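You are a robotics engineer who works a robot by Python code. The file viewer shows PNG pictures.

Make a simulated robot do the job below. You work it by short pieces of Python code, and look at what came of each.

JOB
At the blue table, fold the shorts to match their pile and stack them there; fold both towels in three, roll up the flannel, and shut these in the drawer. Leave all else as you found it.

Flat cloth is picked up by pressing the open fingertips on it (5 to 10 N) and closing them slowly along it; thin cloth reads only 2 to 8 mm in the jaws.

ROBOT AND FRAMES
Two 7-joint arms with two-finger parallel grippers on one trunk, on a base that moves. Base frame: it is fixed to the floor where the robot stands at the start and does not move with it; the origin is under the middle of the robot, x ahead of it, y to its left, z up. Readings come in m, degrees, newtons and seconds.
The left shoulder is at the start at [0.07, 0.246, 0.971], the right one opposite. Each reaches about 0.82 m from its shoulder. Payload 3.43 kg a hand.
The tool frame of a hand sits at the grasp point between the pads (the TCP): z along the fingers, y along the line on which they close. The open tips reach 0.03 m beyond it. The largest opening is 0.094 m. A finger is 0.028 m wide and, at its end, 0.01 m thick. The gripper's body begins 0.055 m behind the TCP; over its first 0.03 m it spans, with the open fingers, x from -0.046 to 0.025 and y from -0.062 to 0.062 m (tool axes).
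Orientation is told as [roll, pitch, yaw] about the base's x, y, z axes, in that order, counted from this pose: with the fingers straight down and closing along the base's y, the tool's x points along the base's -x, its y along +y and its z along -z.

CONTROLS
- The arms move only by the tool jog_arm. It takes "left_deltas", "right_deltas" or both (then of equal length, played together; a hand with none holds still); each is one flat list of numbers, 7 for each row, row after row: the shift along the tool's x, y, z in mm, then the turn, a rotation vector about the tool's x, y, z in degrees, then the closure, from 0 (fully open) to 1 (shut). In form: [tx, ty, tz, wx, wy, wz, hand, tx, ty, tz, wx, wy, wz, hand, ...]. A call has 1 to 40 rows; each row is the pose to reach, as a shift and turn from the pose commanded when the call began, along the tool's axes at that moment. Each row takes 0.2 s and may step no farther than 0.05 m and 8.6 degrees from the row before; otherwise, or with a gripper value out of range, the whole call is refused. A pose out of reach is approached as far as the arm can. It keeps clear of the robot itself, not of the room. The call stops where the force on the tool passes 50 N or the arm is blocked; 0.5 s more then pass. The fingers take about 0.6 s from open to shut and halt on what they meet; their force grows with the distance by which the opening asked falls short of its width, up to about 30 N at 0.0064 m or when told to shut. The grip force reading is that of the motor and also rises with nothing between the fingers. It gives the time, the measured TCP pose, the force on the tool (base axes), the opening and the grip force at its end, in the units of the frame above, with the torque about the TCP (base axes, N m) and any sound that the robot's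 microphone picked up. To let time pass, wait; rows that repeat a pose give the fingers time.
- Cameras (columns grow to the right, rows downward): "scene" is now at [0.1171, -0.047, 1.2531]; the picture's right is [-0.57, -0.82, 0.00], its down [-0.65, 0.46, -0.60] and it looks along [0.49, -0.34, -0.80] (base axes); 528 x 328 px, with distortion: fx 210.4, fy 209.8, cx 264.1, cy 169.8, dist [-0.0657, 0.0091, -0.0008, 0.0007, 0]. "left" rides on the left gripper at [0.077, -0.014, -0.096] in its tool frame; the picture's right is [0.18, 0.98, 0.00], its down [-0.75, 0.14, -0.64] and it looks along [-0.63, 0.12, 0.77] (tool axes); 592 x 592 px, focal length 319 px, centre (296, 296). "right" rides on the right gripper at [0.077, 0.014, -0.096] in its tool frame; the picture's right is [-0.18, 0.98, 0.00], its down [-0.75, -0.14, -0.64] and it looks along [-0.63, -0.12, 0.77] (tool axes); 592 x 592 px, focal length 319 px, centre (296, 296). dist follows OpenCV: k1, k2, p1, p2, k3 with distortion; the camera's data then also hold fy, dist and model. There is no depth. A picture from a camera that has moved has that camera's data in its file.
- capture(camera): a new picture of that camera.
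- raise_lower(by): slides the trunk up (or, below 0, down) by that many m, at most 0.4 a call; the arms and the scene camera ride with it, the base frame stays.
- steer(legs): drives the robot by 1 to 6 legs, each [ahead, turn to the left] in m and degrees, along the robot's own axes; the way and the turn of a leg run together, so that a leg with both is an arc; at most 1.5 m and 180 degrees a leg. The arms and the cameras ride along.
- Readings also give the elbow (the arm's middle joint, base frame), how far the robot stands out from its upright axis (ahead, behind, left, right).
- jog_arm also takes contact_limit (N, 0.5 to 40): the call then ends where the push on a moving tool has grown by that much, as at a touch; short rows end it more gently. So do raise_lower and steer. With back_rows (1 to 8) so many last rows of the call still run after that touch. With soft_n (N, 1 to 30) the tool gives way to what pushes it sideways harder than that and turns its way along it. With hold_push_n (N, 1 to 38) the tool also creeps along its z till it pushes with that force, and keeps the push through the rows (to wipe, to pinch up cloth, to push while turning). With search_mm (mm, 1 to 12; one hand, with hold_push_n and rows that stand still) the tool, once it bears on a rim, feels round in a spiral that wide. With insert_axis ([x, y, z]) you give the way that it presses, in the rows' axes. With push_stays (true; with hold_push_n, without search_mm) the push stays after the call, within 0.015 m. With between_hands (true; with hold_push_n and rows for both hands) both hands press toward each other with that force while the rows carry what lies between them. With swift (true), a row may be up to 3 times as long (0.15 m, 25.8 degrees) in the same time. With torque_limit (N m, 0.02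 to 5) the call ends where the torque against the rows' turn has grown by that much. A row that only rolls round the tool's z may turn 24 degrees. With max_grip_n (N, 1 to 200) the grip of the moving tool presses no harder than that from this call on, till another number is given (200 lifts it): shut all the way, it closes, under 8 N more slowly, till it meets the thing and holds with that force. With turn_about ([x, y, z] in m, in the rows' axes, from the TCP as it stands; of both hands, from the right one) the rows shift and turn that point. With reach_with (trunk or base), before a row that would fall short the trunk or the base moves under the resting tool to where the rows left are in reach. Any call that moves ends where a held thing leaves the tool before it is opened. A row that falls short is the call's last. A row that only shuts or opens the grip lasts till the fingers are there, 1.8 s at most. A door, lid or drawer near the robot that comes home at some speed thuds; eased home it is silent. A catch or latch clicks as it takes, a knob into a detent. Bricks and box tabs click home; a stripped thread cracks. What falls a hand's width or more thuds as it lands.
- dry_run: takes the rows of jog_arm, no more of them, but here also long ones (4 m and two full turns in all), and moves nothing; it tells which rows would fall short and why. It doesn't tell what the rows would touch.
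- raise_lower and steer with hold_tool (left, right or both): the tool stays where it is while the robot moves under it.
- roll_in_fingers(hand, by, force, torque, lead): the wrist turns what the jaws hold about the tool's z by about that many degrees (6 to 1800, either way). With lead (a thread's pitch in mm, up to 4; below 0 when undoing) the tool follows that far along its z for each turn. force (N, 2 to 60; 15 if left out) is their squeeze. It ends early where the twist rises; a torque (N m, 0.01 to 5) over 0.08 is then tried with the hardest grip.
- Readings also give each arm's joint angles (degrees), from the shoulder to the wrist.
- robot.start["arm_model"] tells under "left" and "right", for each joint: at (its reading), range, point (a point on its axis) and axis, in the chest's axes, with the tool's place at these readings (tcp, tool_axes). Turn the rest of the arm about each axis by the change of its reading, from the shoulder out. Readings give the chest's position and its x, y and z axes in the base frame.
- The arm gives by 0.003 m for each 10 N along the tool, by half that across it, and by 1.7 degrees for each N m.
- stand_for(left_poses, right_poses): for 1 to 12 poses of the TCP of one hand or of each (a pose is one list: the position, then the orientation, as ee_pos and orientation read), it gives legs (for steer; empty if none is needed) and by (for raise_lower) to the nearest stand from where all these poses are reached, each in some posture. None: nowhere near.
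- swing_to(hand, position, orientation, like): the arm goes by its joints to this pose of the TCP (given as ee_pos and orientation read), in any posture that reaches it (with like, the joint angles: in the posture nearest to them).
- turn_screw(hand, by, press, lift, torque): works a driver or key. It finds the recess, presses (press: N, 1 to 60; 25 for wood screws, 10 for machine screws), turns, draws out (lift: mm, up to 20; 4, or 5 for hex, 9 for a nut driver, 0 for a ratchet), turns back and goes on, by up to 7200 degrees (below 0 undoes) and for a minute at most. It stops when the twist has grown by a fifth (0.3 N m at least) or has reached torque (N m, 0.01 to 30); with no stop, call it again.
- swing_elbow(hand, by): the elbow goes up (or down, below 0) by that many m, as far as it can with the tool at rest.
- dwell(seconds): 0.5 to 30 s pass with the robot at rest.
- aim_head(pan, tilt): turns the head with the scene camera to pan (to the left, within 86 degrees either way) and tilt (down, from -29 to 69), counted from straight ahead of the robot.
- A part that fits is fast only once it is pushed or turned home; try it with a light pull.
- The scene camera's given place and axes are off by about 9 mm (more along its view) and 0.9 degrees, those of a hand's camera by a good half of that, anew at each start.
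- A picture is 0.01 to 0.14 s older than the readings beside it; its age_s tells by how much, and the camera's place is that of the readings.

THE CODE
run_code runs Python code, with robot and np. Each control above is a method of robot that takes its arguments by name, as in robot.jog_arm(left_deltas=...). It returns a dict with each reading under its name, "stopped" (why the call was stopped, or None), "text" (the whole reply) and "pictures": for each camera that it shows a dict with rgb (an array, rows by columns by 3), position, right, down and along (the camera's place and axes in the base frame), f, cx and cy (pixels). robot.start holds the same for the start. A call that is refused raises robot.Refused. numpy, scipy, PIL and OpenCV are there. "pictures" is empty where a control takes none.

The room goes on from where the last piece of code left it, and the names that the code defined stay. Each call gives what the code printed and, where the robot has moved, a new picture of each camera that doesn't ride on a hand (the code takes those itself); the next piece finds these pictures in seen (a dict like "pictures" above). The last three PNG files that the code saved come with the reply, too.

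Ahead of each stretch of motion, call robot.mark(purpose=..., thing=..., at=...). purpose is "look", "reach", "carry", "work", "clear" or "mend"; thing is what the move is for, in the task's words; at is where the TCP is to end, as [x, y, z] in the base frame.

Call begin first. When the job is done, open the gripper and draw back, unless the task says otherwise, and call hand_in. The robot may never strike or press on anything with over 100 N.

Request:
begin()

```text
The code runs in /workdir/runs/start0.
time_s: 0.0
left_ee_pos: [0.4241, 0.0175, 0.8437]
left_orientation: [0.1, -0.1, 0.1]
left_contact_force: [0.0, 0.0, 0.0]
left_ft_torque: [0.0, 0.0, 0.0]
left_opening: 0.0938
left_grasp_force: 0.0
left_joint angles: [123.2, 20.7, 67.0, 105.6, 92.4, 87.7, -131.1]
left_elbow: [0.311, 0.3229, 1.115]
right_ee_pos: [0.3865, -0.4645, 0.9052]
right_orientation: [0.0, -0.1, 0.0]
right_contact_force: [0.0, 0.0, 0.0]
right_ft_torque: [0.0, 0.0, 0.0]
right_opening: 0.0938
right_grasp_force: 0.1
right_joint angles: [154.1, -12.5, -49.3, 111.0, 51.9, -75.0, -38.1]
right_elbow: [0.213, -0.205, 1.221]
trunk travel left (down, up): [-0.551, 0.289]
robot x, y, heading: [-0.0028, 0.0006, -0.0]
stands out: [0.48, 0.27, 0.39, 0.53]
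chest position: [0.0001, -0.0001, 0.9706]
chest axes: [[1.0, 0.0, -0.0001], [0.0, 1.0, 0.0001], [0.0001, -0.0001, 1.0]]
head pan, tilt: [-35.0, 53.0]
at 0 s; pictures: scene
```

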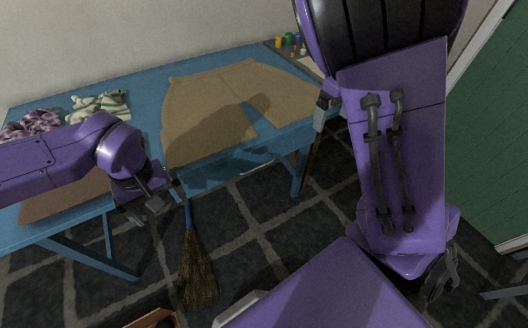

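```python
import numpy as np, cv2
from PIL import Image
print(robot.start.keys())
for k,v in robot.start.items():
    if k not in ('pictures','text'): print(k, v)
for k,v in robot.start['pictures'].items():
    print(k,{a:b for a,b in v.items() if a!='rgb'})
def save(p,name,scale=1):
    im=Image.fromarray(p['rgb'] if isinstance(p,dict) else p)
    if scale!=1: im=im.resize((int(im.width*scale),int(im.height*scale)),Image.LANCZOS)
    im.save(name)
save(robot.start['pictures']['scene'],'s.png',3)
r=robot.capture(camera='left'); print(r.keys()); save(r['pictures']['left'],'l.png',1.5)
r=robot.capture(camera='right'); save(r['pictures']['right'],'r.png',1.5)
print([m for m in dir(robot) if not m.startswith('_')])
```

```text
dict_keys(['stopped', 'text', 'time_s', 'left_ee_pos', 'left_orientation', 'left_contact_force', 'left_ft_torque', 'left_opening', 'left_grasp_force', 'left_joint angles', 'left_elbow', 'right_ee_pos', 'right_orientation', 'right_contact_force', 'right_ft_torque', 'right_opening', 'right_grasp_force', 'right_joint angles', 'right_elbow', 'trunk travel left (down, up)', 'robot x, y, heading', 'stands out', 'chest position', 'chest axes', 'head pan, tilt', 'pictures', 'arm_model'])
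stopped None
time_s 0.0
left_ee_pos [0.4241, 0.0175, 0.8437]
left_orientation [0.1, -0.1, 0.1]
left_contact_force [0.0, 0.0, 0.0]
left_ft_torque [0.0, 0.0, 0.0]
left_opening 0.0938
left_grasp_force 0.0
left_joint angles [123.2, 20.7, 67.0, 105.6, 92.4, 87.7, -131.1]
left_elbow [0.311, 0.3229, 1.115]
right_ee_pos [0.3865, -0.4645, 0.9052]
right_orientation [0.0, -0.1, 0.0]
right_contact_force [0.0, 0.0, 0.0]
right_ft_torque [0.0, 0.0, 0.0]
right_opening 0.0938
right_grasp_force 0.1
right_joint angles [154.1, -12.5, -49.3, 111.0, 51.9, -75.0, -38.1]
right_elbow [0.213, -0.205, 1.221]
trunk travel left (down, up) [-0.551, 0.289]
robot x, y, heading [-0.0028, 0.0006, -0.0]
stands out [0.48, 0.27, 0.39, 0.53]
chest position [0.0001, -0.0001, 0.9706]
chest axes [[1.0, 0.0, -0.0001], [0.0, 1.0, 0.0001], [0.0001, -0.0001, 1.0]]
head pan, tilt [-35.0, 53.0]
arm_model {'left': {'at': [123.22, 20.72, 66.96, 105.63, 92.38, 87.66, -131.1], 'range': [[-66.0, 170.0], [-23.0, 147.0], [-147.0, 147.0], [2.0, 144.0], [-164.0, 164.0], [-164.0, 164.0], [-172.0, 172.0]], 'point': [[0.0699, 0.1772, 0.0001], [0.0699, 0.2464, 0.0001], [0.1378, 0.2771, 0.0446], [0.3109, 0.3233, 0.144], [0.3647, 0.2276, 0.1273], [0.4234, 0.0174, 0.0633], [0.4235, 0.0175, 0.0083]], 'axis': [[0.0, -1.0, 0.0001], [-0.5479, 0.0001, 0.8365], [-0.7824, -0.3539, -0.5124], [0.3883, 0.366, -0.8457], [-0.258, 0.9242, 0.2815], [0.6503, 0.5696, 0.5026], [-0.0025, -0.0014, 1.0]], 'slides': [False, False, False, False, False, False, False], 'tcp': [0.4239, 0.0177, -0.1267], 'tool_axes': [[-1.0, -0.0017, -0.0026], [-0.0017, 1.0, 0.0014], [0.0025, 0.0014, -1.0]]}, 'right': {'at': [154.08, -12.52, -49.3, 111.04, 51.86, -75.04, -38.06], 'range': [[-66.0, 170.0], [-23.0, 147.0], [-147.0, 147.0], [2.0, 144.0], [-164.0, 164.0], [-164.0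, 164.0], [-172.0, 172.0]], 'point': [[0.0699, -0.177, 0.0001], [0.0699, -0.2462, 0.0001], [0.1069, -0.2273, 0.0764], [0.2129, -0.2054, 0.2503], [0.2811, -0.2895, 0.2257], [0.386, -0.4643, 0.1249], [0.3861, -0.4643, 0.0699]], 'axis': [[0.0, -1.0, 0.0001], [0.8995, 0.0, -0.437], [0.4266, 0.2168, 0.8781], [0.6202, 0.6365, -0.4585], [0.4613, -0.7686, -0.4431], [-0.533, -0.6818, -0.5011], [0.0015, 0.0002, -1.0]], 'slides': [False, False, False, False, False, False, False], 'tcp': [0.3863, -0.4643, -0.0651], 'tool_axes': [[-1.0, 0.0, -0.0015], [0.0, 1.0, 0.0002], [0.0015, 0.0002, -1.0]]}}
scene {'position': array([ 0.1171, -0.047 ,  1.2531]), 'right': array([-0.5733, -0.8193,  0.    ]), 'down': array([-0.6548,  0.4582, -0.6012]), 'along': array([ 0.4926, -0.3446, -0.7991]), 'f': 210.4, 'cx': 264.1, 'cy': 169.8, 'fy': 209.8, 'dist': array([-0.0657,  0.0091, -0.0008,  0.0007,  0.    ]), 'model': 'radial', 'age_s': 0.031}
right {'position': array([ 0.3104, -0.4508,  1.0027]), 'right': array([1.848e-01, 9.828e-01, 2.000e-04]), 'down': array([ 0.7537, -0.1419,  0.6418]), 'along': array([ 0.6308, -0.1184, -0.7668]), 'f': 318.6, 'cx': 296.0, 'cy': 296.0, 'age_s': 0.031}
left {'position': array([0.3469, 0.0031, 0.9404]), 'right': array([-0.185 ,  0.9827,  0.0015]), 'down': array([0.753 , 0.1408, 0.6428]), 'along': array([ 0.6315,  0.12  , -0.766 ]), 'f': 318.6, 'cx': 296.0, 'cy': 296.0, 'age_s': 0.039}
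dict_keys(['stopped', 'text', 'taken', 'pictures'])
['Refused', 'start']
at 0 s; pictures: s.png, l.png, r.png
```

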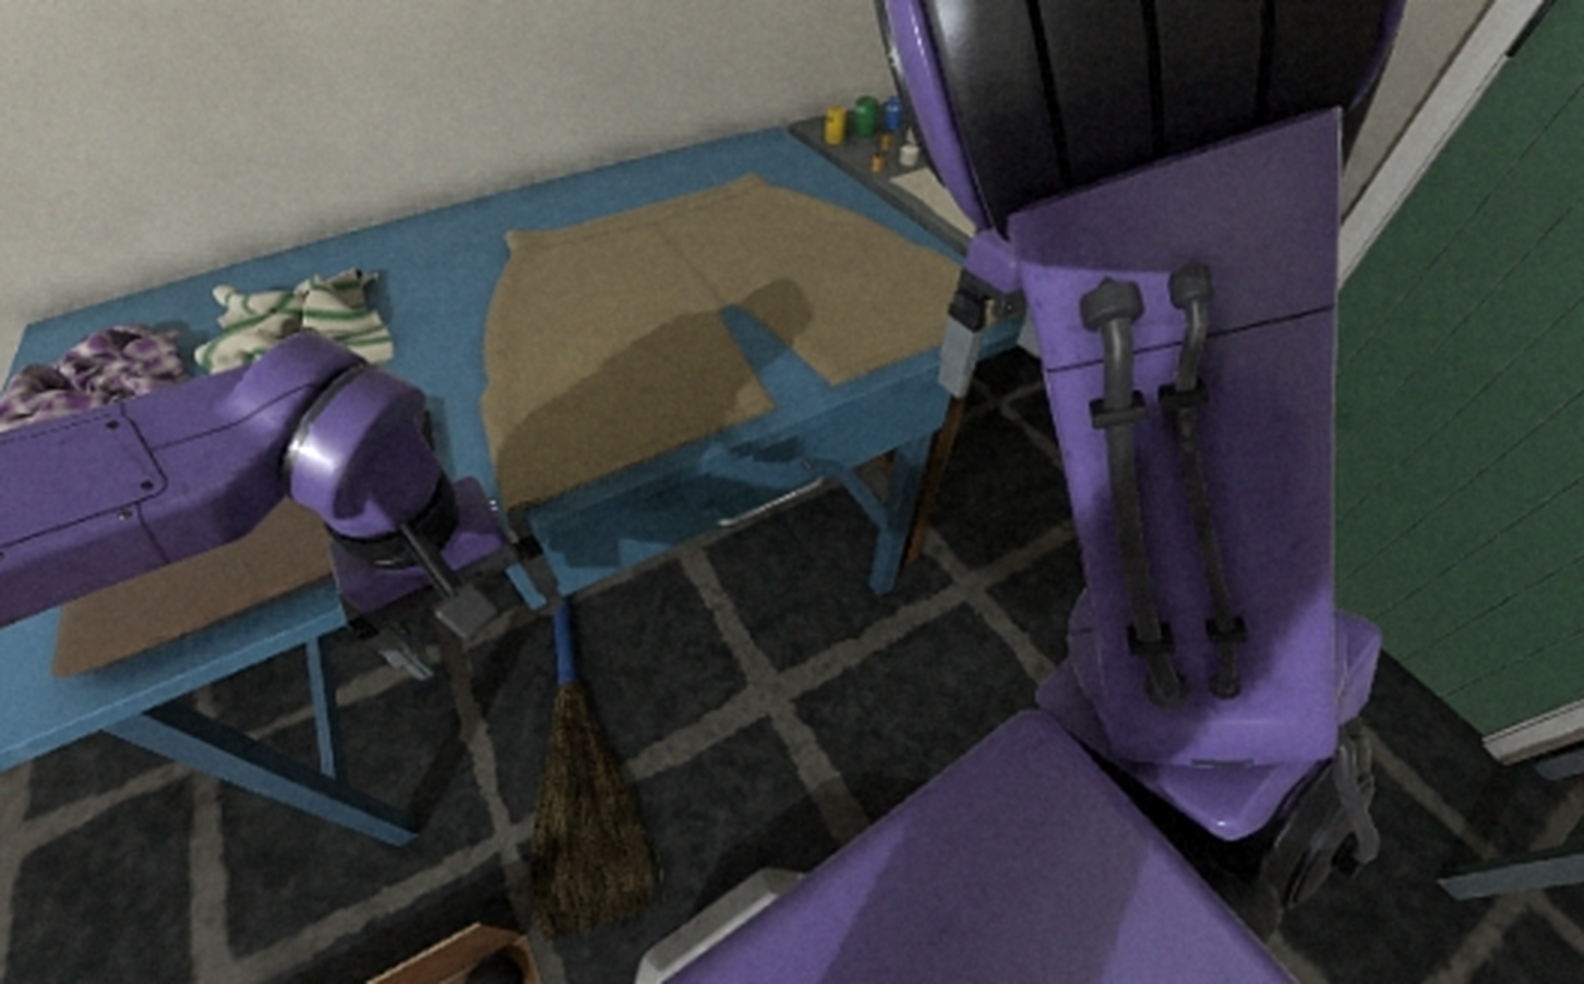

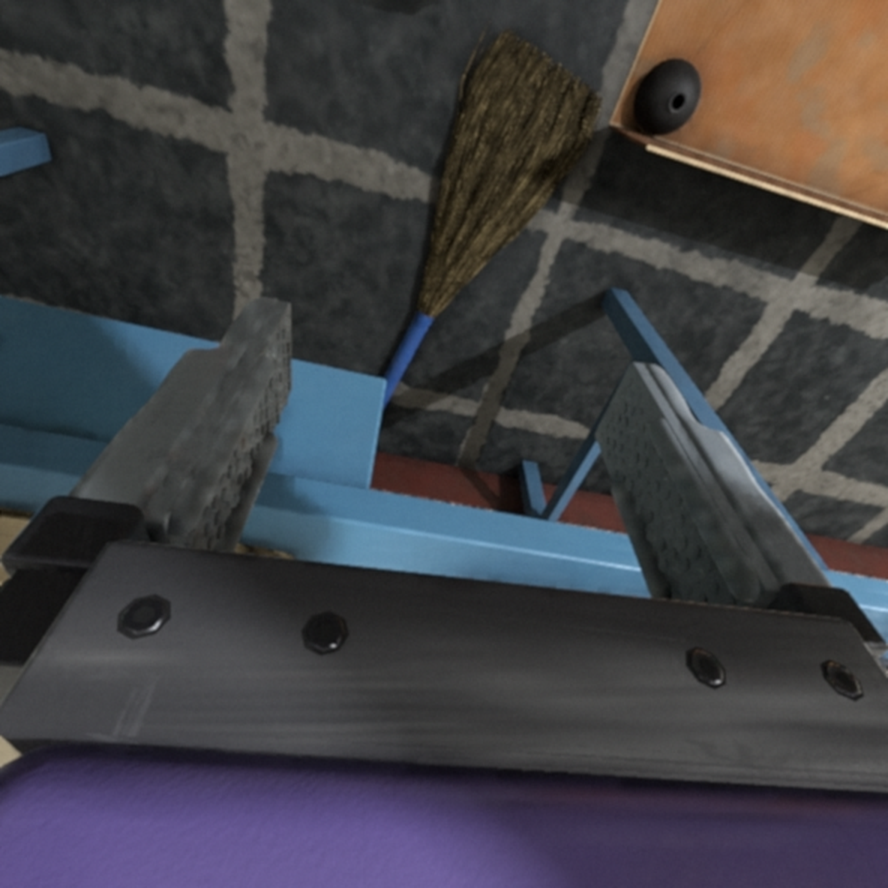

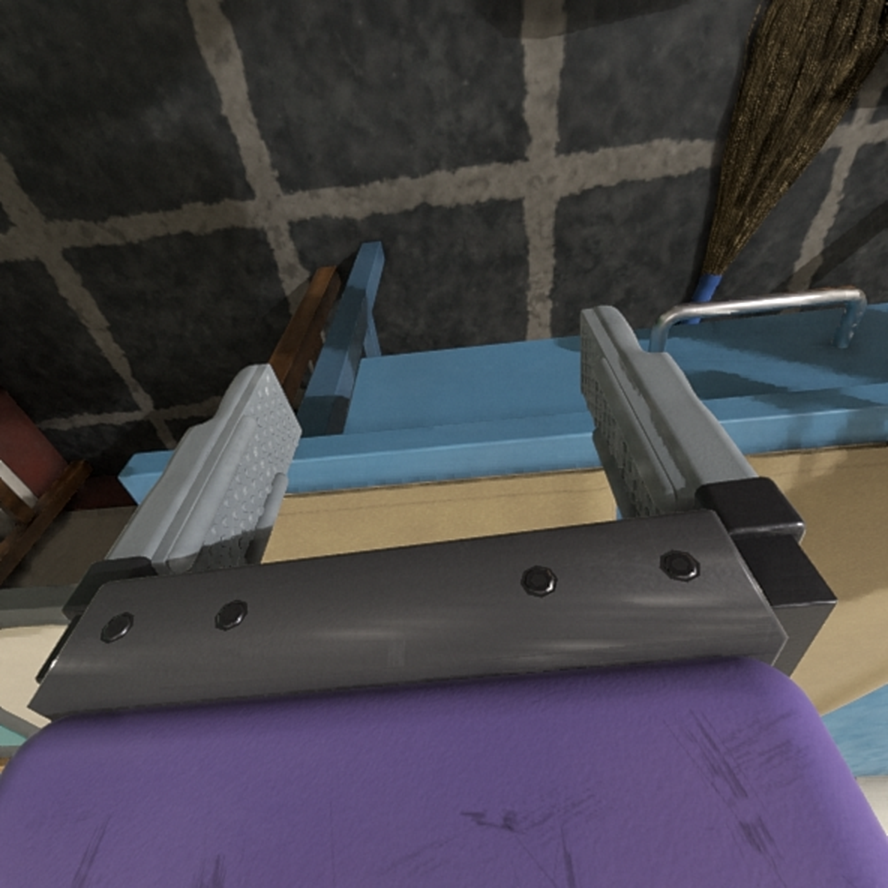

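```python
S0=robot.start['pictures']['scene']
robot.mark(purpose='look',thing='blue table',at=[0.4241,0.0175,0.8437])
r=robot.aim_head(pan=15,tilt=45)
print(r['text'])
S1=robot.capture(camera='scene')['pictures']['scene']
save(S1,'s.png',3)
print({a:b for a,b in S1.items() if a!='rgb'})
```

```text
time_s: 1.6
left_ee_pos: [0.4241, 0.0175, 0.8437]
left_orientation: [0.1, -0.1, 0.1]
left_contact_force: [-0.2, 0.1, 0.1]
left_ft_torque: [-0.01, -0.03, -0.01]
left_opening: 0.0938
left_grasp_force: 0.1
left_joint angles: [123.2, 20.7, 67.0, 105.6, 92.4, 87.7, -131.1]
left_elbow: [0.311, 0.3229, 1.115]
right_ee_pos: [0.3865, -0.4645, 0.9052]
right_orientation: [0.0, -0.1, 0.0]
right_contact_force: [0.0, 0.2, 0.2]
right_ft_torque: [-0.02, 0.0, 0.0]
right_opening: 0.0938
right_grasp_force: 0.0
right_joint angles: [154.1, -12.5, -49.3, 111.0, 51.9, -75.0, -38.1]
right_elbow: [0.213, -0.205, 1.221]
trunk travel left (down, up): [-0.551, 0.289]
robot x, y, heading: [-0.0028, 0.0006, -0.0]
stands out: [0.48, 0.27, 0.39, 0.53]
chest position: [0.0001, -0.0001, 0.9706]
chest axes: [[1.0, 0.0, -0.0001], [0.0, 1.0, 0.0001], [0.0001, -0.0001, 1.0]]
head pan, tilt: [14.9, 45.0]
{'position': array([0.1375, 0.0232, 1.2652]), 'right': array([ 2.577e-01, -9.662e-01, -1.000e-04]), 'down': array([-0.683 , -0.182 , -0.7074]), 'along': array([ 0.6835,  0.1823, -0.7068]), 'f': 210.4, 'cx': 264.1, 'cy': 169.8, 'fy': 209.8, 'dist': array([-0.0657,  0.0091, -0.0008,  0.0007,  0.    ]), 'model': 'radial', 'age_s': 0.045}
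at 2 s; pictures: scene, s.png
```

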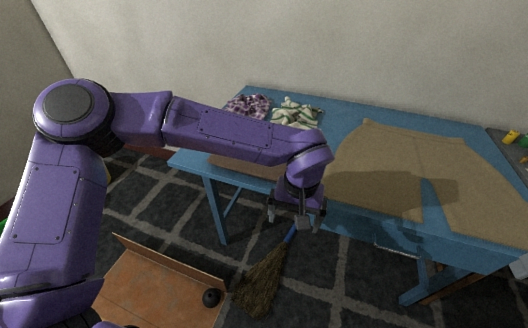

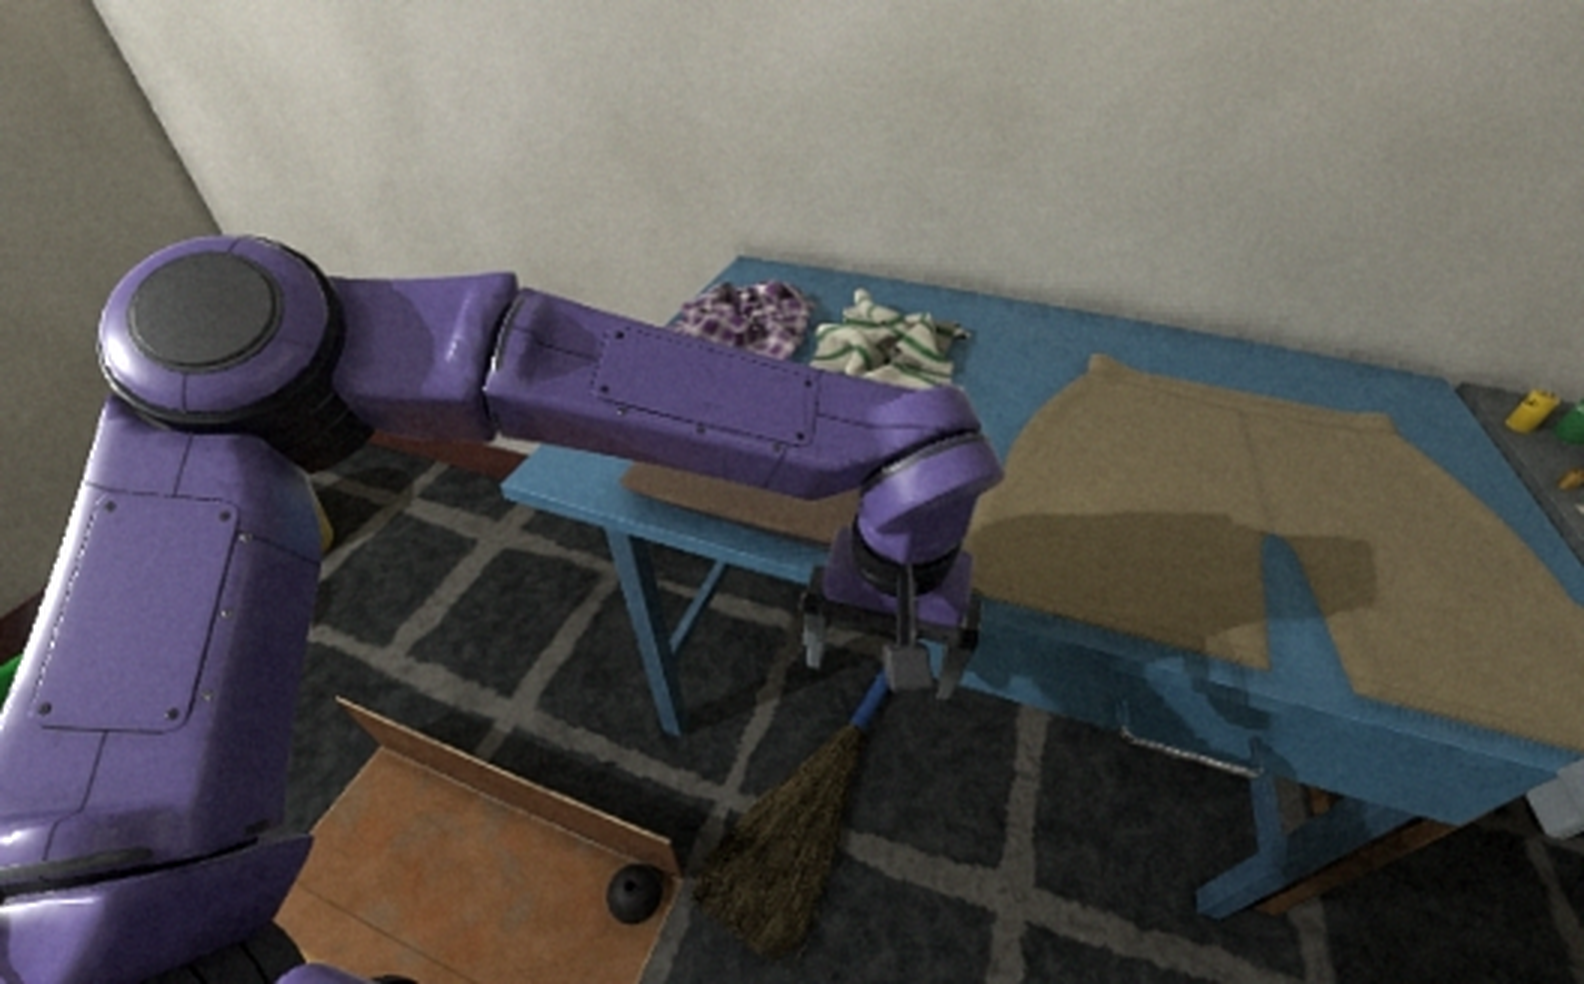

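```python
from scipy.spatial.transform import Rotation as Rot
L0=robot.start['pictures']['left']; R0=robot.start['pictures']['right']
def Kd(p):
    K=np.array([[p['f'],0,p['cx']],[0,p.get('fy',p['f']),p['cy']],[0,0,1.]])
    return K, np.array(p.get('dist',np.zeros(5)),float)
def ray(p,u,v):
    K,d=Kd(p)
    n=cv2.undistortPointsIter(np.array([[[u,v]]],float),K,d,None,None,(3,100,1e-9))[0,0]
    w=n[0]*np.array(p['right'])+n[1]*np.array(p['down'])+np.array(p['along'])
    return np.array(p['position']),w/np.linalg.norm(w)
def onz(p,u,v,z):
    o,w=ray(p,u,v); return o+w*(z-o[2])/w[2]
def proj(p,X):
    X=np.atleast_2d(np.array(X,float))-p['position']
    c=np.stack([X@p['right'],X@p['down'],X@p['along']],-1)
    K,d=Kd(p)
    x=c[:,0]/c[:,2]; y=c[:,1]/c[:,2]; r2=x*x+y*y
    k=1+d[0]*r2+d[1]*r2**2+d[4]*r2**3
    xd=x*k+2*d[2]*x*y+d[3]*(r2+2*x*x); yd=y*k+d[2]*(r2+2*y*y)+2*d[3]*x*y
    uv=np.stack([K[0,0]*xd+K[0,2],K[1,1]*yd+K[1,2]],-1)
    uv[c[:,2]<0.01]=-1e4
    return uv
def tri(*obs):
    A=np.zeros((3,3));b=np.zeros(3);rs=[]
    for p,u,v in obs:
        o,w=ray(p,u,v);M=np.eye(3)-np.outer(w,w);A+=M;b+=M@o;rs.append((o,M))
    X=np.linalg.solve(A,b)
    return X,[float(np.linalg.norm(M@(X-o))) for o,M in rs]
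np.set_printoptions(precision=4,suppress=True)
# handle ends: left end; right end
print(tri((S0,722/3,523/3),(S1,1128/3,737/3),(R0,862/1.5,296/1.5)))
print(tri((S0,825/3,483/3),(S1,1258/3,775/3),(R0,660/1.5,320/1.5)))
# drawer lower corner left
print(tri((S0,563/3,592/3),(L0,385/1.5,378/1.5)))
# drawer lower right
print(tri((S0,938/3,428/3),(S1,1462/3,825/3),(R0,362/1.5,358/1.5)))
# shorts inner leg corner
print(tri((S0,833/3,385/3),(S1,1357/3,693/3),(R0,617/1.5,472/1.5)))
for z in (0.72,0.75,0.78):
  print(z,[onz(S1,u/3,v/3,z) for u,v in [(503,485),(738,258),(1445,378),(1357,693),(1270,668),(1095,355),(1385,415)]])
print([onz(S1,u/3,v/3,0) for u,v in [(680,880),(380,748),(690,890),(790,955),(680,735),(1215,918)]])
```

```text
(array([ 0.4753, -0.2128,  0.7087]), [0.005565337704840731, 0.009579640600959106, 0.0046954771163140166])
(array([ 0.4672, -0.3359,  0.702 ]), [0.0009694793242786976, 0.008269074683201462, 0.009041247154450508])
(array([ 0.7181, -0.0204,  0.3803]), [0.013229568292042073, 0.01322956829204186])
(array([ 0.4882, -0.5533,  0.6494]), [0.007814975691591253, 0.010462375190088975, 0.006958714261163473])
(array([ 0.5157, -0.3839,  0.7896]), [0.003668569157284697, 0.00852711398552818, 0.008230573652780467])
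0.72 [array([0.6115, 0.5362, 0.72  ]), array([1.3494, 0.4629, 0.72  ]), array([ 1.25  , -0.8176,  0.72  ]), array([ 0.559, -0.441,  0.72 ]), array([ 0.569 , -0.3596,  0.72  ]), array([ 1.1447, -0.2275,  0.72  ]), array([ 1.097 , -0.6628,  0.72  ])]
0.75 [array([0.5854, 0.508 , 0.75  ]), array([1.2827, 0.4387, 0.75  ]), array([ 1.1888, -0.7713,  0.75  ]), array([ 0.5358, -0.4155,  0.75  ]), array([ 0.5453, -0.3386,  0.75  ]), array([ 1.0892, -0.2137,  0.75  ]), array([ 1.0442, -0.625 ,  0.75  ])]
0.78 [array([0.5593, 0.4797, 0.78  ]), array([1.2161, 0.4145, 0.78  ]), array([ 1.1276, -0.7251,  0.78  ]), array([ 0.5126, -0.3899,  0.78  ]), array([ 0.5216, -0.3175,  0.78  ]), array([ 1.0338, -0.1999,  0.78  ]), array([ 0.9914, -0.5873,  0.78  ])]
[array([0.3864, 0.3008, 0.    ]), array([0.4436, 1.0079, 0.    ]), array([0.3757, 0.2774, 0.    ]), array([0.325 , 0.0778, 0.    ]), array([0.6489, 0.4044, 0.    ]), array([ 0.5572, -0.6417,  0.    ])]
at 2 s; pictures: none, as the robot has not moved
```

```python
def brief(r):
    for k in ('stopped','time_s'): print(k,r.get(k),end='; ')
    print()
    for h in ('left','right'):
        print(h,r[h+'_ee_pos'],r[h+'_orientation'],'F',r[h+'_contact_force'],'open',r[h+'_opening'],'grip',r[h+'_grasp_force'],'q',r[h+'_joint angles'])
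    print('base',r['robot x, y, heading'],'chest',r['chest position'],'out',r['stands out'],'head',r['head pan, tilt'])
    ex=[l for l in r['text'].split('\n') if not any(l.startswith(k) for k in robot.start.keys())]
    if ex: print('EXTRA',ex)
def cap(c): return robot.capture(camera=c)['pictures'][c]
robot.mark(purpose='look',thing='blue table',at=[0.4241,0.0175,1.09])
r=robot.raise_lower(by=0.25); brief(r); last=r
S2=cap('scene'); L2=cap('left'); R2=cap('right')
save(S2,'s.png',3); save(np.rot90(L2['rgb'],2).copy(),'l.png',1.5); save(np.rot90(R2['rgb'],2).copy(),'r.png',1.5)
```

```text
stopped None; time_s 5.1; 
left [0.4243, 0.0173, 1.0927] [0.1, -0.1, 0.1] F [0.0, 0.0, -0.3] open 0.0938 grip 0.1 q [123.1, 20.7, 66.9, 105.6, 92.3, 87.5, -131.0]
right [0.3863, -0.4639, 1.1543] [0.1, 0.0, 0.0] F [0.6, -1.1, -0.3] open 0.0938 grip 0.1 q [154.1, -12.5, -49.2, 111.2, 51.8, -74.8, -38.1]
base [-0.0028, 0.0006, -0.0] chest [0.0001, -0.0001, 1.2209] out [0.48, 0.27, 0.39, 0.53] head [14.9, 45.0]
at 5 s; pictures: scene, s.png, l.png, r.png
```

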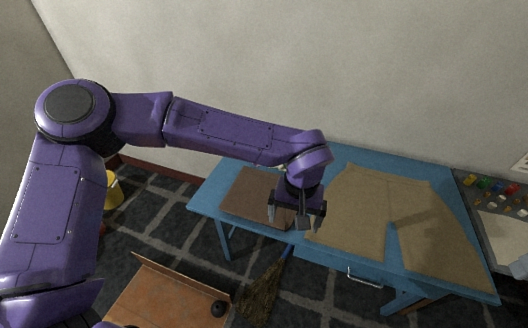

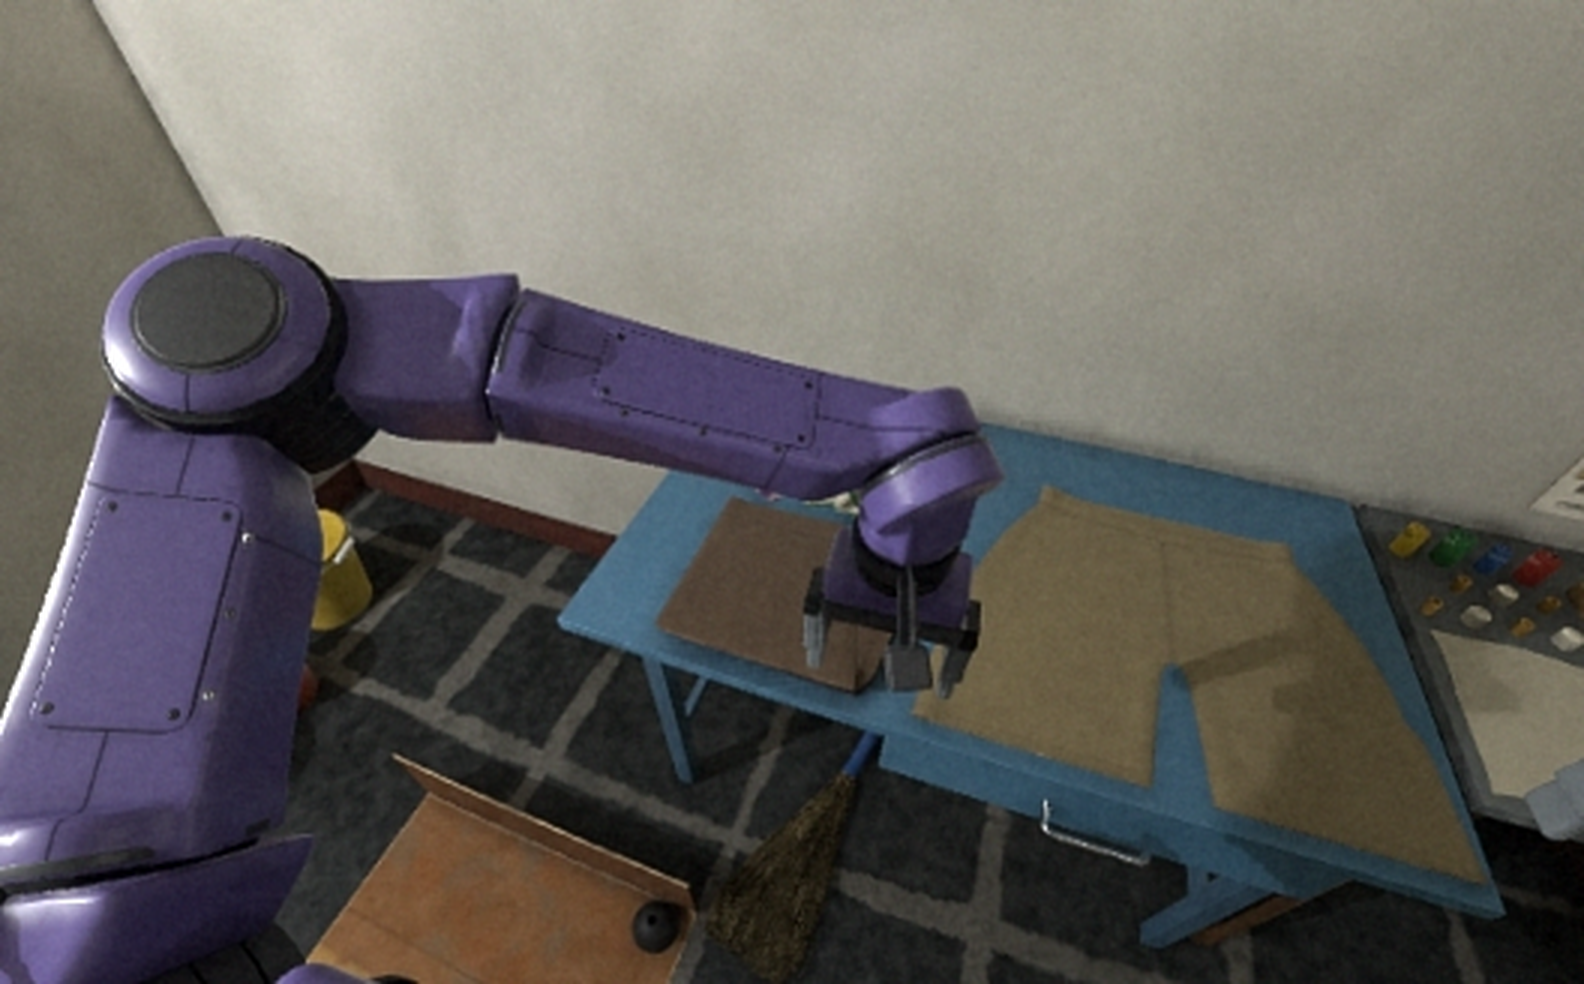

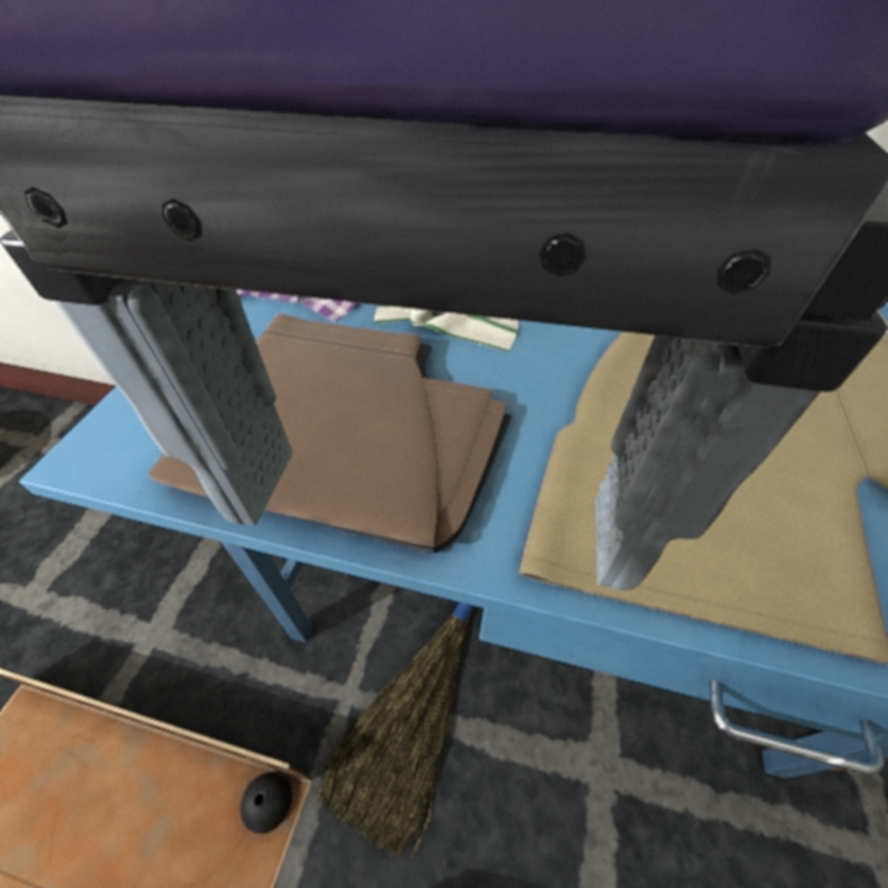

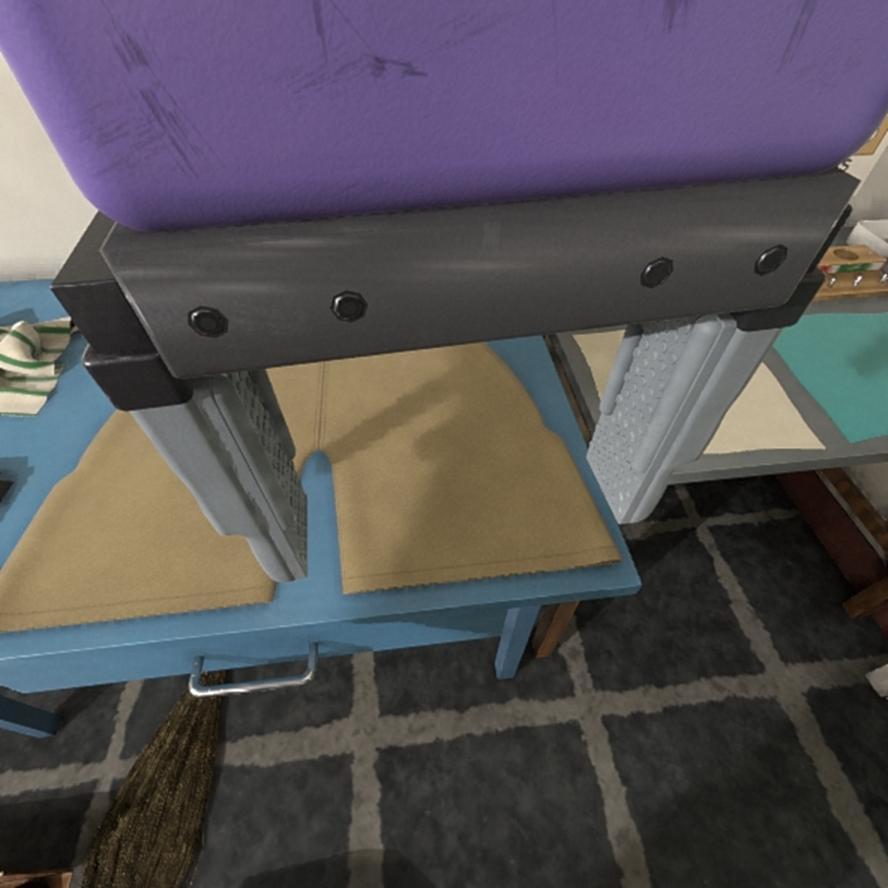

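```python
R00=np.diag([-1.,1,-1])
def ori2R(o): return Rot.from_euler('xyz',o,degrees=True).as_matrix()@R00
def R2ori(R): return Rot.from_matrix(R@R00).as_euler('xyz',degrees=True)
from scipy.spatial.transform import Slerp
GR={'left':0.0,'right':0.0}
def pose(h): return np.array(last[h+'_ee_pos'],float), ori2R(last[h+'_orientation'])
def toR(o):
    o=np.array(o,float); return o if o.shape==(3,3) else ori2R(o)
def rows_from(h,poses):
    p0,Rr=pose(h); out=[]
    for p,R,g in poses:
        out+=list(Rr.T@(np.array(p)-p0)*1000)+list(Rot.from_matrix(Rr.T@R).as_rotvec(degrees=True))+[float(np.clip(g,0,1))]
    return [float(x) for x in out]
def plan(wps,step=0.04,ang=7.5,minrows=None):
    """wps: dict hand-> list of (pos|None, ori|None, grip|None); same length for both hands"""
    cur={h:(*pose(h),GR[h]) for h in wps}; out={h:[] for h in wps}
    N=len(next(iter(wps.values())))
    for i in range(N):
        tg={};n=1
        st=step[i] if isinstance(step,(list,tuple)) else step
        for h in wps:
            w=list(wps[h][i])+[None]*3; p0,Ra,g0=cur[h]
            p=p0 if w[0] is None else np.array(w[0],float); R=Ra if w[1] is None else toR(w[1]); g=g0 if w[2] is None else w[2]
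            tg[h]=(p,R,g)
            n=max(n,int(np.ceil(np.linalg.norm(p-p0)/st-1e-6)),int(np.ceil(np.degrees(Rot.from_matrix(Ra.T@R).magnitude())/ang-1e-6)))
        if minrows: n=max(n,minrows[i] if isinstance(minrows,(list,tuple)) else minrows)
        for h in wps:
            p0,Ra,g0=cur[h];p,R,g=tg[h]; rv=Rot.from_matrix(Ra.T@R).as_rotvec()
            for k in range(1,n+1):
                t=k/n; out[h].append((p0+(p-p0)*t,Ra@Rot.from_rotvec(rv*t).as_matrix(),g0+(g-g0)*t))
            cur[h]=tg[h]
    return out
def dry(P):
    n=len(next(iter(P.values())))
    idx=list(range(n)) if n<=40 else sorted(set(np.linspace(0,n-1,40).round().astype(int)))
    r=robot.dry_run(**{h+'_deltas':rows_from(h,[P[h][i] for i in idx]) for h in P}); print('DRY',n,'rows:',r['text']); return r
def run(P,quiet=False,**kw):
    global last
    n=len(next(iter(P.values()))); i=0
    nch=int(np.ceil(n/40)); sz=int(np.ceil(n/nch))
    while i<n:
        r=robot.jog_arm(**{h+'_deltas':rows_from(h,P[h][i:i+sz]) for h in P},**kw)
        last=r
        for h in P: GR[h]=P[h][min(i+sz,n)-1][2]
        i+=sz
        if r['stopped']: break
    if not quiet: brief(r)
    return r
def go(step=0.04,ang=7.5,minrows=None,left=None,right=None,**kw):
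    w={}
    if left is not None: w['left']=left
    if right is not None: w['right']=right
    return run(plan(w,step,ang,minrows),**kw)
def up(p): return np.rot90(p['rgb'],2).copy()
P=plan({'left':[((0.55,0.36,1.17),(0,-15,0))]})
dry(P)
```

```text
DRY 10 rows: left hand would fall short: row 9, 10 (row 9: joint 7 at its end (1 is at the shoulder); short by 0.01 m and 0.0 degrees; another posture of the arm reaches the last pose; with reach_with the robot looks for a place from which the rows are in reach)
at 5 s; pictures: scene
```

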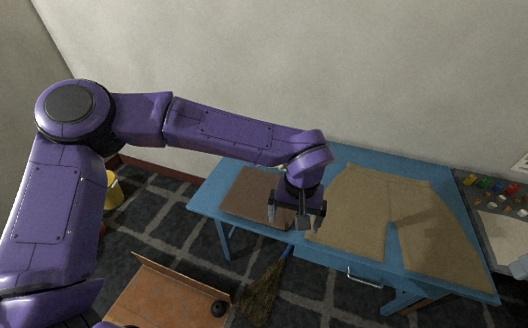

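```python
AM=robot.start['arm_model']
from scipy.optimize import least_squares
def fk(h,q,full=False):
    m=AM[h]; R=np.eye(3); t=np.zeros(3); pts=[];axs=[]
    for i in range(7):
        a=np.array(m['axis'][i]);a=a/np.linalg.norm(a);p=np.array(m['point'][i]); pts.append(R@p+t); axs.append(R@a)
        th=np.radians(q[i]-m['at'][i]); Kx=np.array([[0,-a[2],a[1]],[a[2],0,-a[0]],[-a[1],a[0],0]])
        Ri=np.eye(3)+np.sin(th)*Kx+(1-np.cos(th))*Kx@Kx
        t=t+R@(p-Ri@p); R=R@Ri
    P=R@np.array(m['tcp'])+t; Rt=R@np.array(m['tool_axes']).T
    return (P,Rt,pts,axs) if full else (P,Rt)
for h in ('left','right'):
    p,R=fk(h,last[h+'_joint angles']); print(p+last['chest position'],R2ori(R))
def ik(h,p,R,q0,reg=1e-4):
    rg=np.array(AM[h]['range'])
    def f(q):
        P,Rt=fk(h,q); return np.r_[(P-p)*10,Rot.from_matrix(Rt@R.T).as_rotvec()*2,reg*(q-q0)]
    s=least_squares(f,np.clip(q0,rg[:,0]+1,rg[:,1]-1),bounds=(rg[:,0],rg[:,1]),max_nfev=60)
    return s.x,np.linalg.norm(s.fun[:6])
rng=np.random.default_rng(0)
def sols(h,p,o,n=30):
    rg=np.array(AM[h]['range']);out=[]
    for i in range(n):
        q,e=ik(h,np.array(p),toR(o),rng.uniform(rg[:,0],rg[:,1]),reg=1e-5)
        if e<0.01: out.append((q,fk(h,q,True)[2][3]))
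    return out
for q,e in sorted(sols('left',(0.5,0.3,-0.15),(0,0,0),40),key=lambda s:(s[0][5]>0,s[1][2])): print(q.round(0),e.round(2))
```

```text
[0.4245 0.0175 1.0932] [ 0.0426 -0.181   0.1337]
[ 0.3862 -0.4641  1.1548] [ 0.0155 -0.0998 -0.0478]
[  61.   57.  132.  103.  -46. -142.   94.] [ 0.24  0.48 -0.07]
[  64.   58.  129.  103.  -47. -139.   92.] [ 0.23  0.48 -0.06]
[  73.   61.  117.  103.  -48. -130.   87.] [ 0.23  0.49 -0.04]
[  80.   62.  108.  103.  -49. -125.   84.] [ 0.23  0.49 -0.02]
[  86.   63.  102.  103.  -49. -121.   82.] [ 0.23  0.49 -0.01]
[  95.   63.   91.  103.  -48. -116.   79.] [0.23 0.49 0.01]
[  96.   63.   89.  103.  -48. -115.   78.] [0.23 0.49 0.02]
[ 108.   63.   75.  103.  -47. -108.   74.] [0.22 0.49 0.04]
[ -66.  118. -113.  103.  -47. -104.   72.] [0.22 0.49 0.06]
[ -54.  122. -127.  103.  -44.  -97.   67.] [0.22 0.48 0.09]
[127.  58.  51. 103. -44. -96.  66.] [0.22 0.48 0.09]
[ -44.  127. -141.  103.  -41.  -88.   61.] [0.22 0.47 0.12]
[138.  51.  36. 103. -40. -86.  59.] [0.22 0.46 0.13]
[139.  50.  34. 103. -39. -84.  58.] [0.22 0.46 0.14]
[139.  50.  34. 103. -39. -84.  58.] [0.22 0.46 0.14]
[150.  32.  14. 103. -24. -68.  41.] [0.22 0.4  0.2 ]
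[151.  27.  10. 103. -18. -64.  36.] [0.22 0.37 0.21]
[151.  27.  10. 103. -18. -64.  36.] [0.22 0.37 0.21]
[149.  -9. -15. 103.  36. -59.  -6.] [0.24 0.21 0.23]
[ 62.  57. 131. 103.  24. 141. 164.] [ 0.23  0.48 -0.07]
[ 124.   59.   56.  103.   75.   98. -172.] [0.22 0.48 0.08]
[ 124.   59.   56.  103.   75.   98. -172.] [0.22 0.48 0.08]
[ 124.   59.   56.  103.   75.   98. -172.] [0.22 0.48 0.08]
[ 125.   58.   53.  103.   77.   97. -172.] [0.22 0.48 0.09]
[ 135.   53.   40.  103.   87.   89. -171.] [0.22 0.47 0.12]
[ 136.   52.   38.  103.   88.   87. -171.] [0.22 0.46 0.12]
[ 143.   45.   28.  103.  100.   79. -171.] [0.22 0.44 0.16]
[ 144.  -23.  -26.  103. -158.   67.  126.] [0.25 0.15 0.2 ]
[ 144.  -23.  -26.  103. -158.   67.  126.] [0.25 0.15 0.2 ]
[ 144.  -22.  -26.  103. -158.   66.  127.] [0.25 0.15 0.21]
[152.  16.   2. 103. 144.  59. 172.] [0.23 0.33 0.23]
[152.  16.   2. 103. 144.  59. 172.] [0.23 0.33 0.23]
[152.   7.  -4. 103. 158.  57. 163.] [0.23 0.29 0.24]
[152.   4.  -6. 103. 164.  56. 159.] [0.23 0.27 0.24]
at 5 s; pictures: none, as the robot has not moved
```

```python
tp=np.array([0.52,0.36,1.13])
q,e=ik('left',tp-last['chest position'],ori2R((0,-10,0)),np.array([90,60,95,103,-48,-115,78.])); print(q,e)
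robot.mark(purpose='look',thing='pile of shorts and towels',at=list(map(float,tp)))
last=robot.swing_to(hand='left',position=list(map(float,tp)),orientation=[0,-10,0],like=[float(x) for x in q]); brief(last)
S3=cap('scene'); L3=cap('left')
save(S3,'s.png',3); save(up(L3),'l.png',2)
```

```text
[  94.5011   69.8124   99.9997  101.3374  -51.739  -116.9081   70.488 ] 4.6807054131048576e-06
stopped None; time_s 9.6; 
left [0.52, 0.3608, 1.1296] [-0.2, -10.1, -0.2] F [-0.2, 0.6, 0.1] open 0.0938 grip 0.1 q [99.7, 70.2, 93.7, 101.4, -51.7, -114.1, 68.6]
right [0.3863, -0.4642, 1.155] [0.0, -0.1, 0.0] F [0.3, -1.2, -0.7] open 0.0938 grip 0.1 q [154.0, -12.4, -49.2, 111.2, 51.8, -74.7, -38.2]
base [-0.0028, 0.0006, -0.0] chest [-0.0001, 0.0001, 1.222] out [0.56, 0.27, 0.58, 0.53] head [14.9, 45.0]
at 10 s; pictures: scene, s.png, l.png
```

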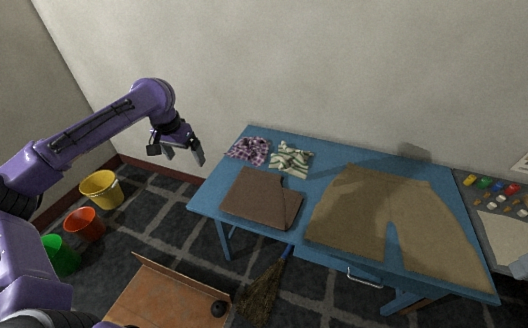

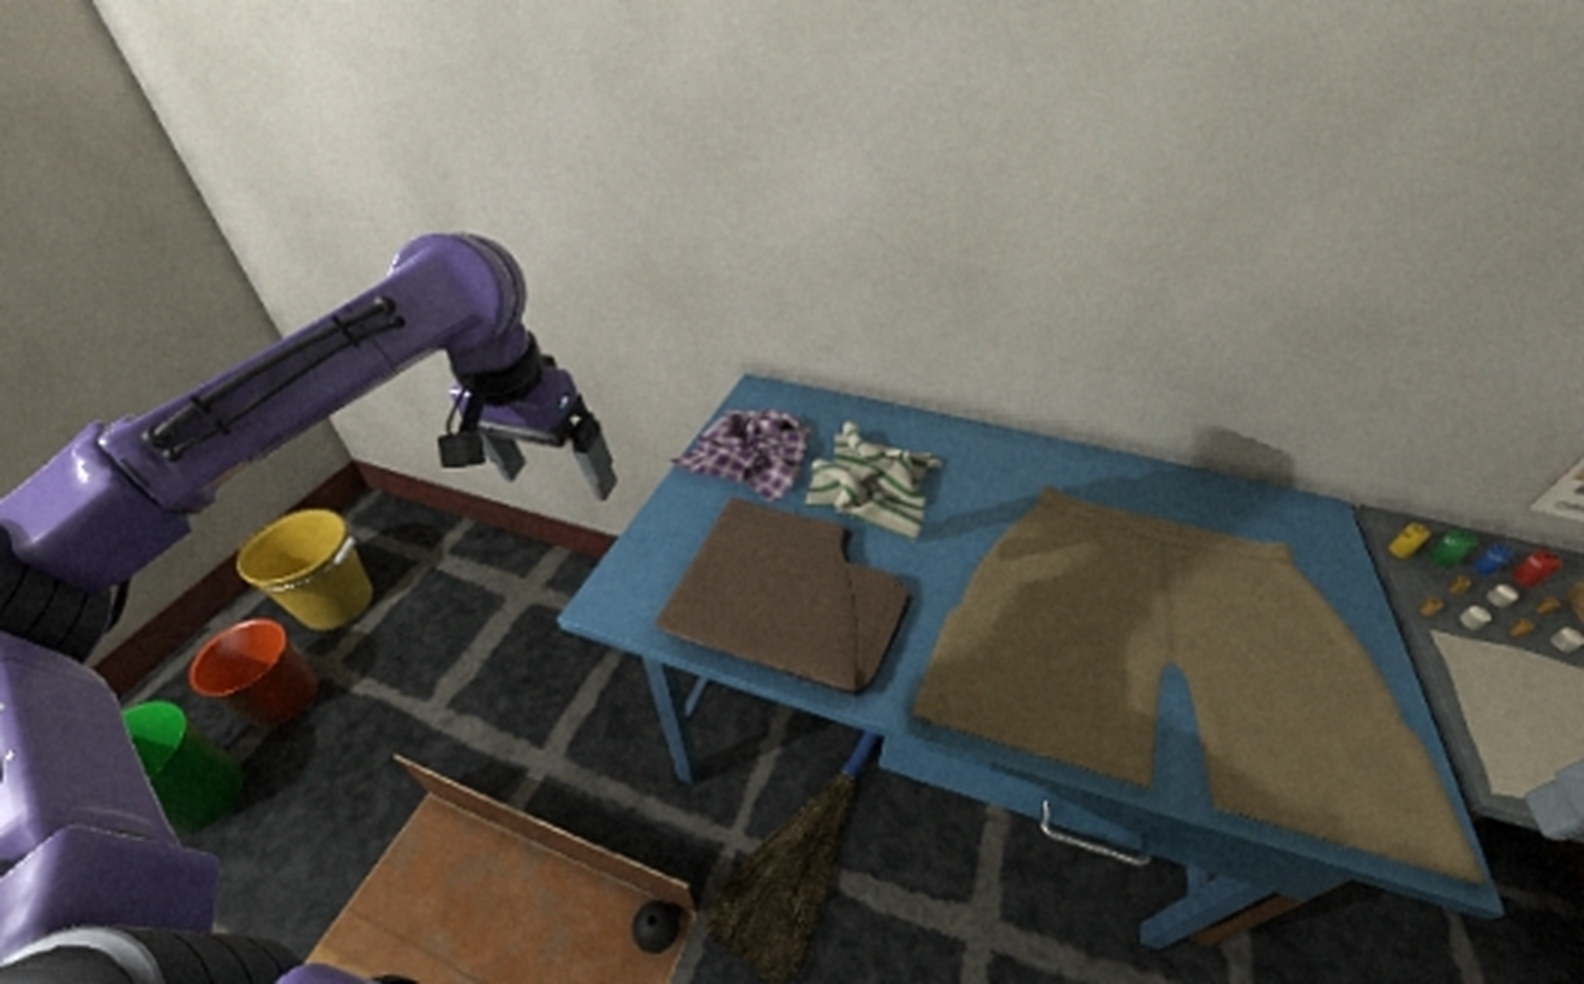

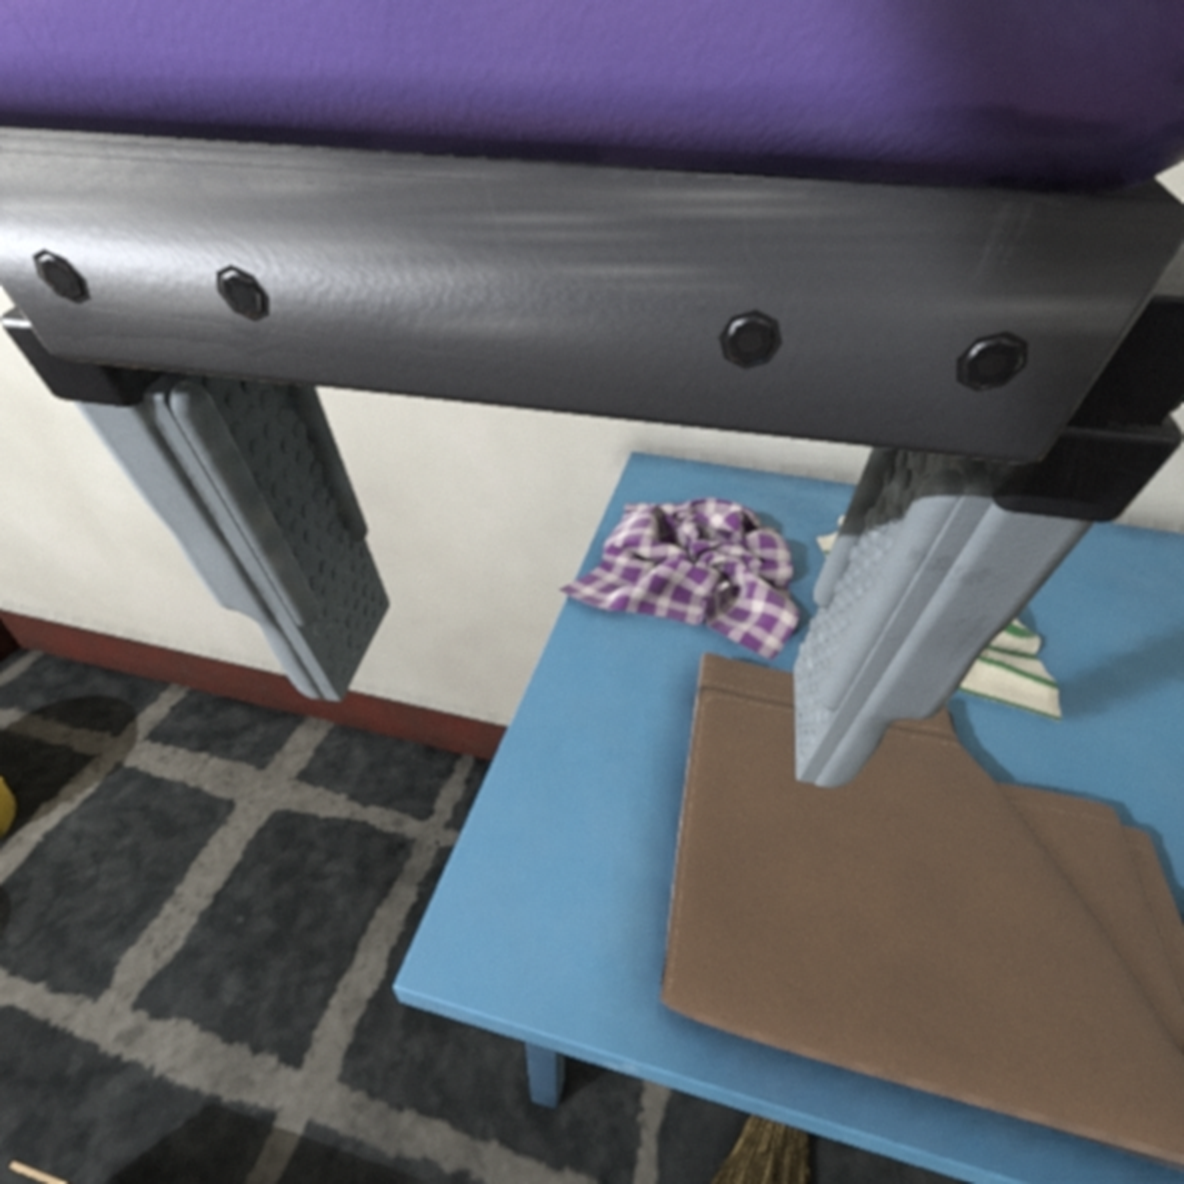

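```python
robot.mark(purpose='look',thing='flannel',at=last['left_ee_pos'])
last=robot.aim_head(pan=80,tilt=35); Sa=cap('scene')
last=robot.aim_head(pan=-80,tilt=35); Sb=cap('scene')
last=robot.aim_head(pan=-5,tilt=62); Sc=cap('scene')
save(Sa,'a.png',3);save(Sb,'b.png',3);save(Sc,'c.png',3)
```

```text
at 16 s; pictures: scene, a.png, b.png, c.png
```

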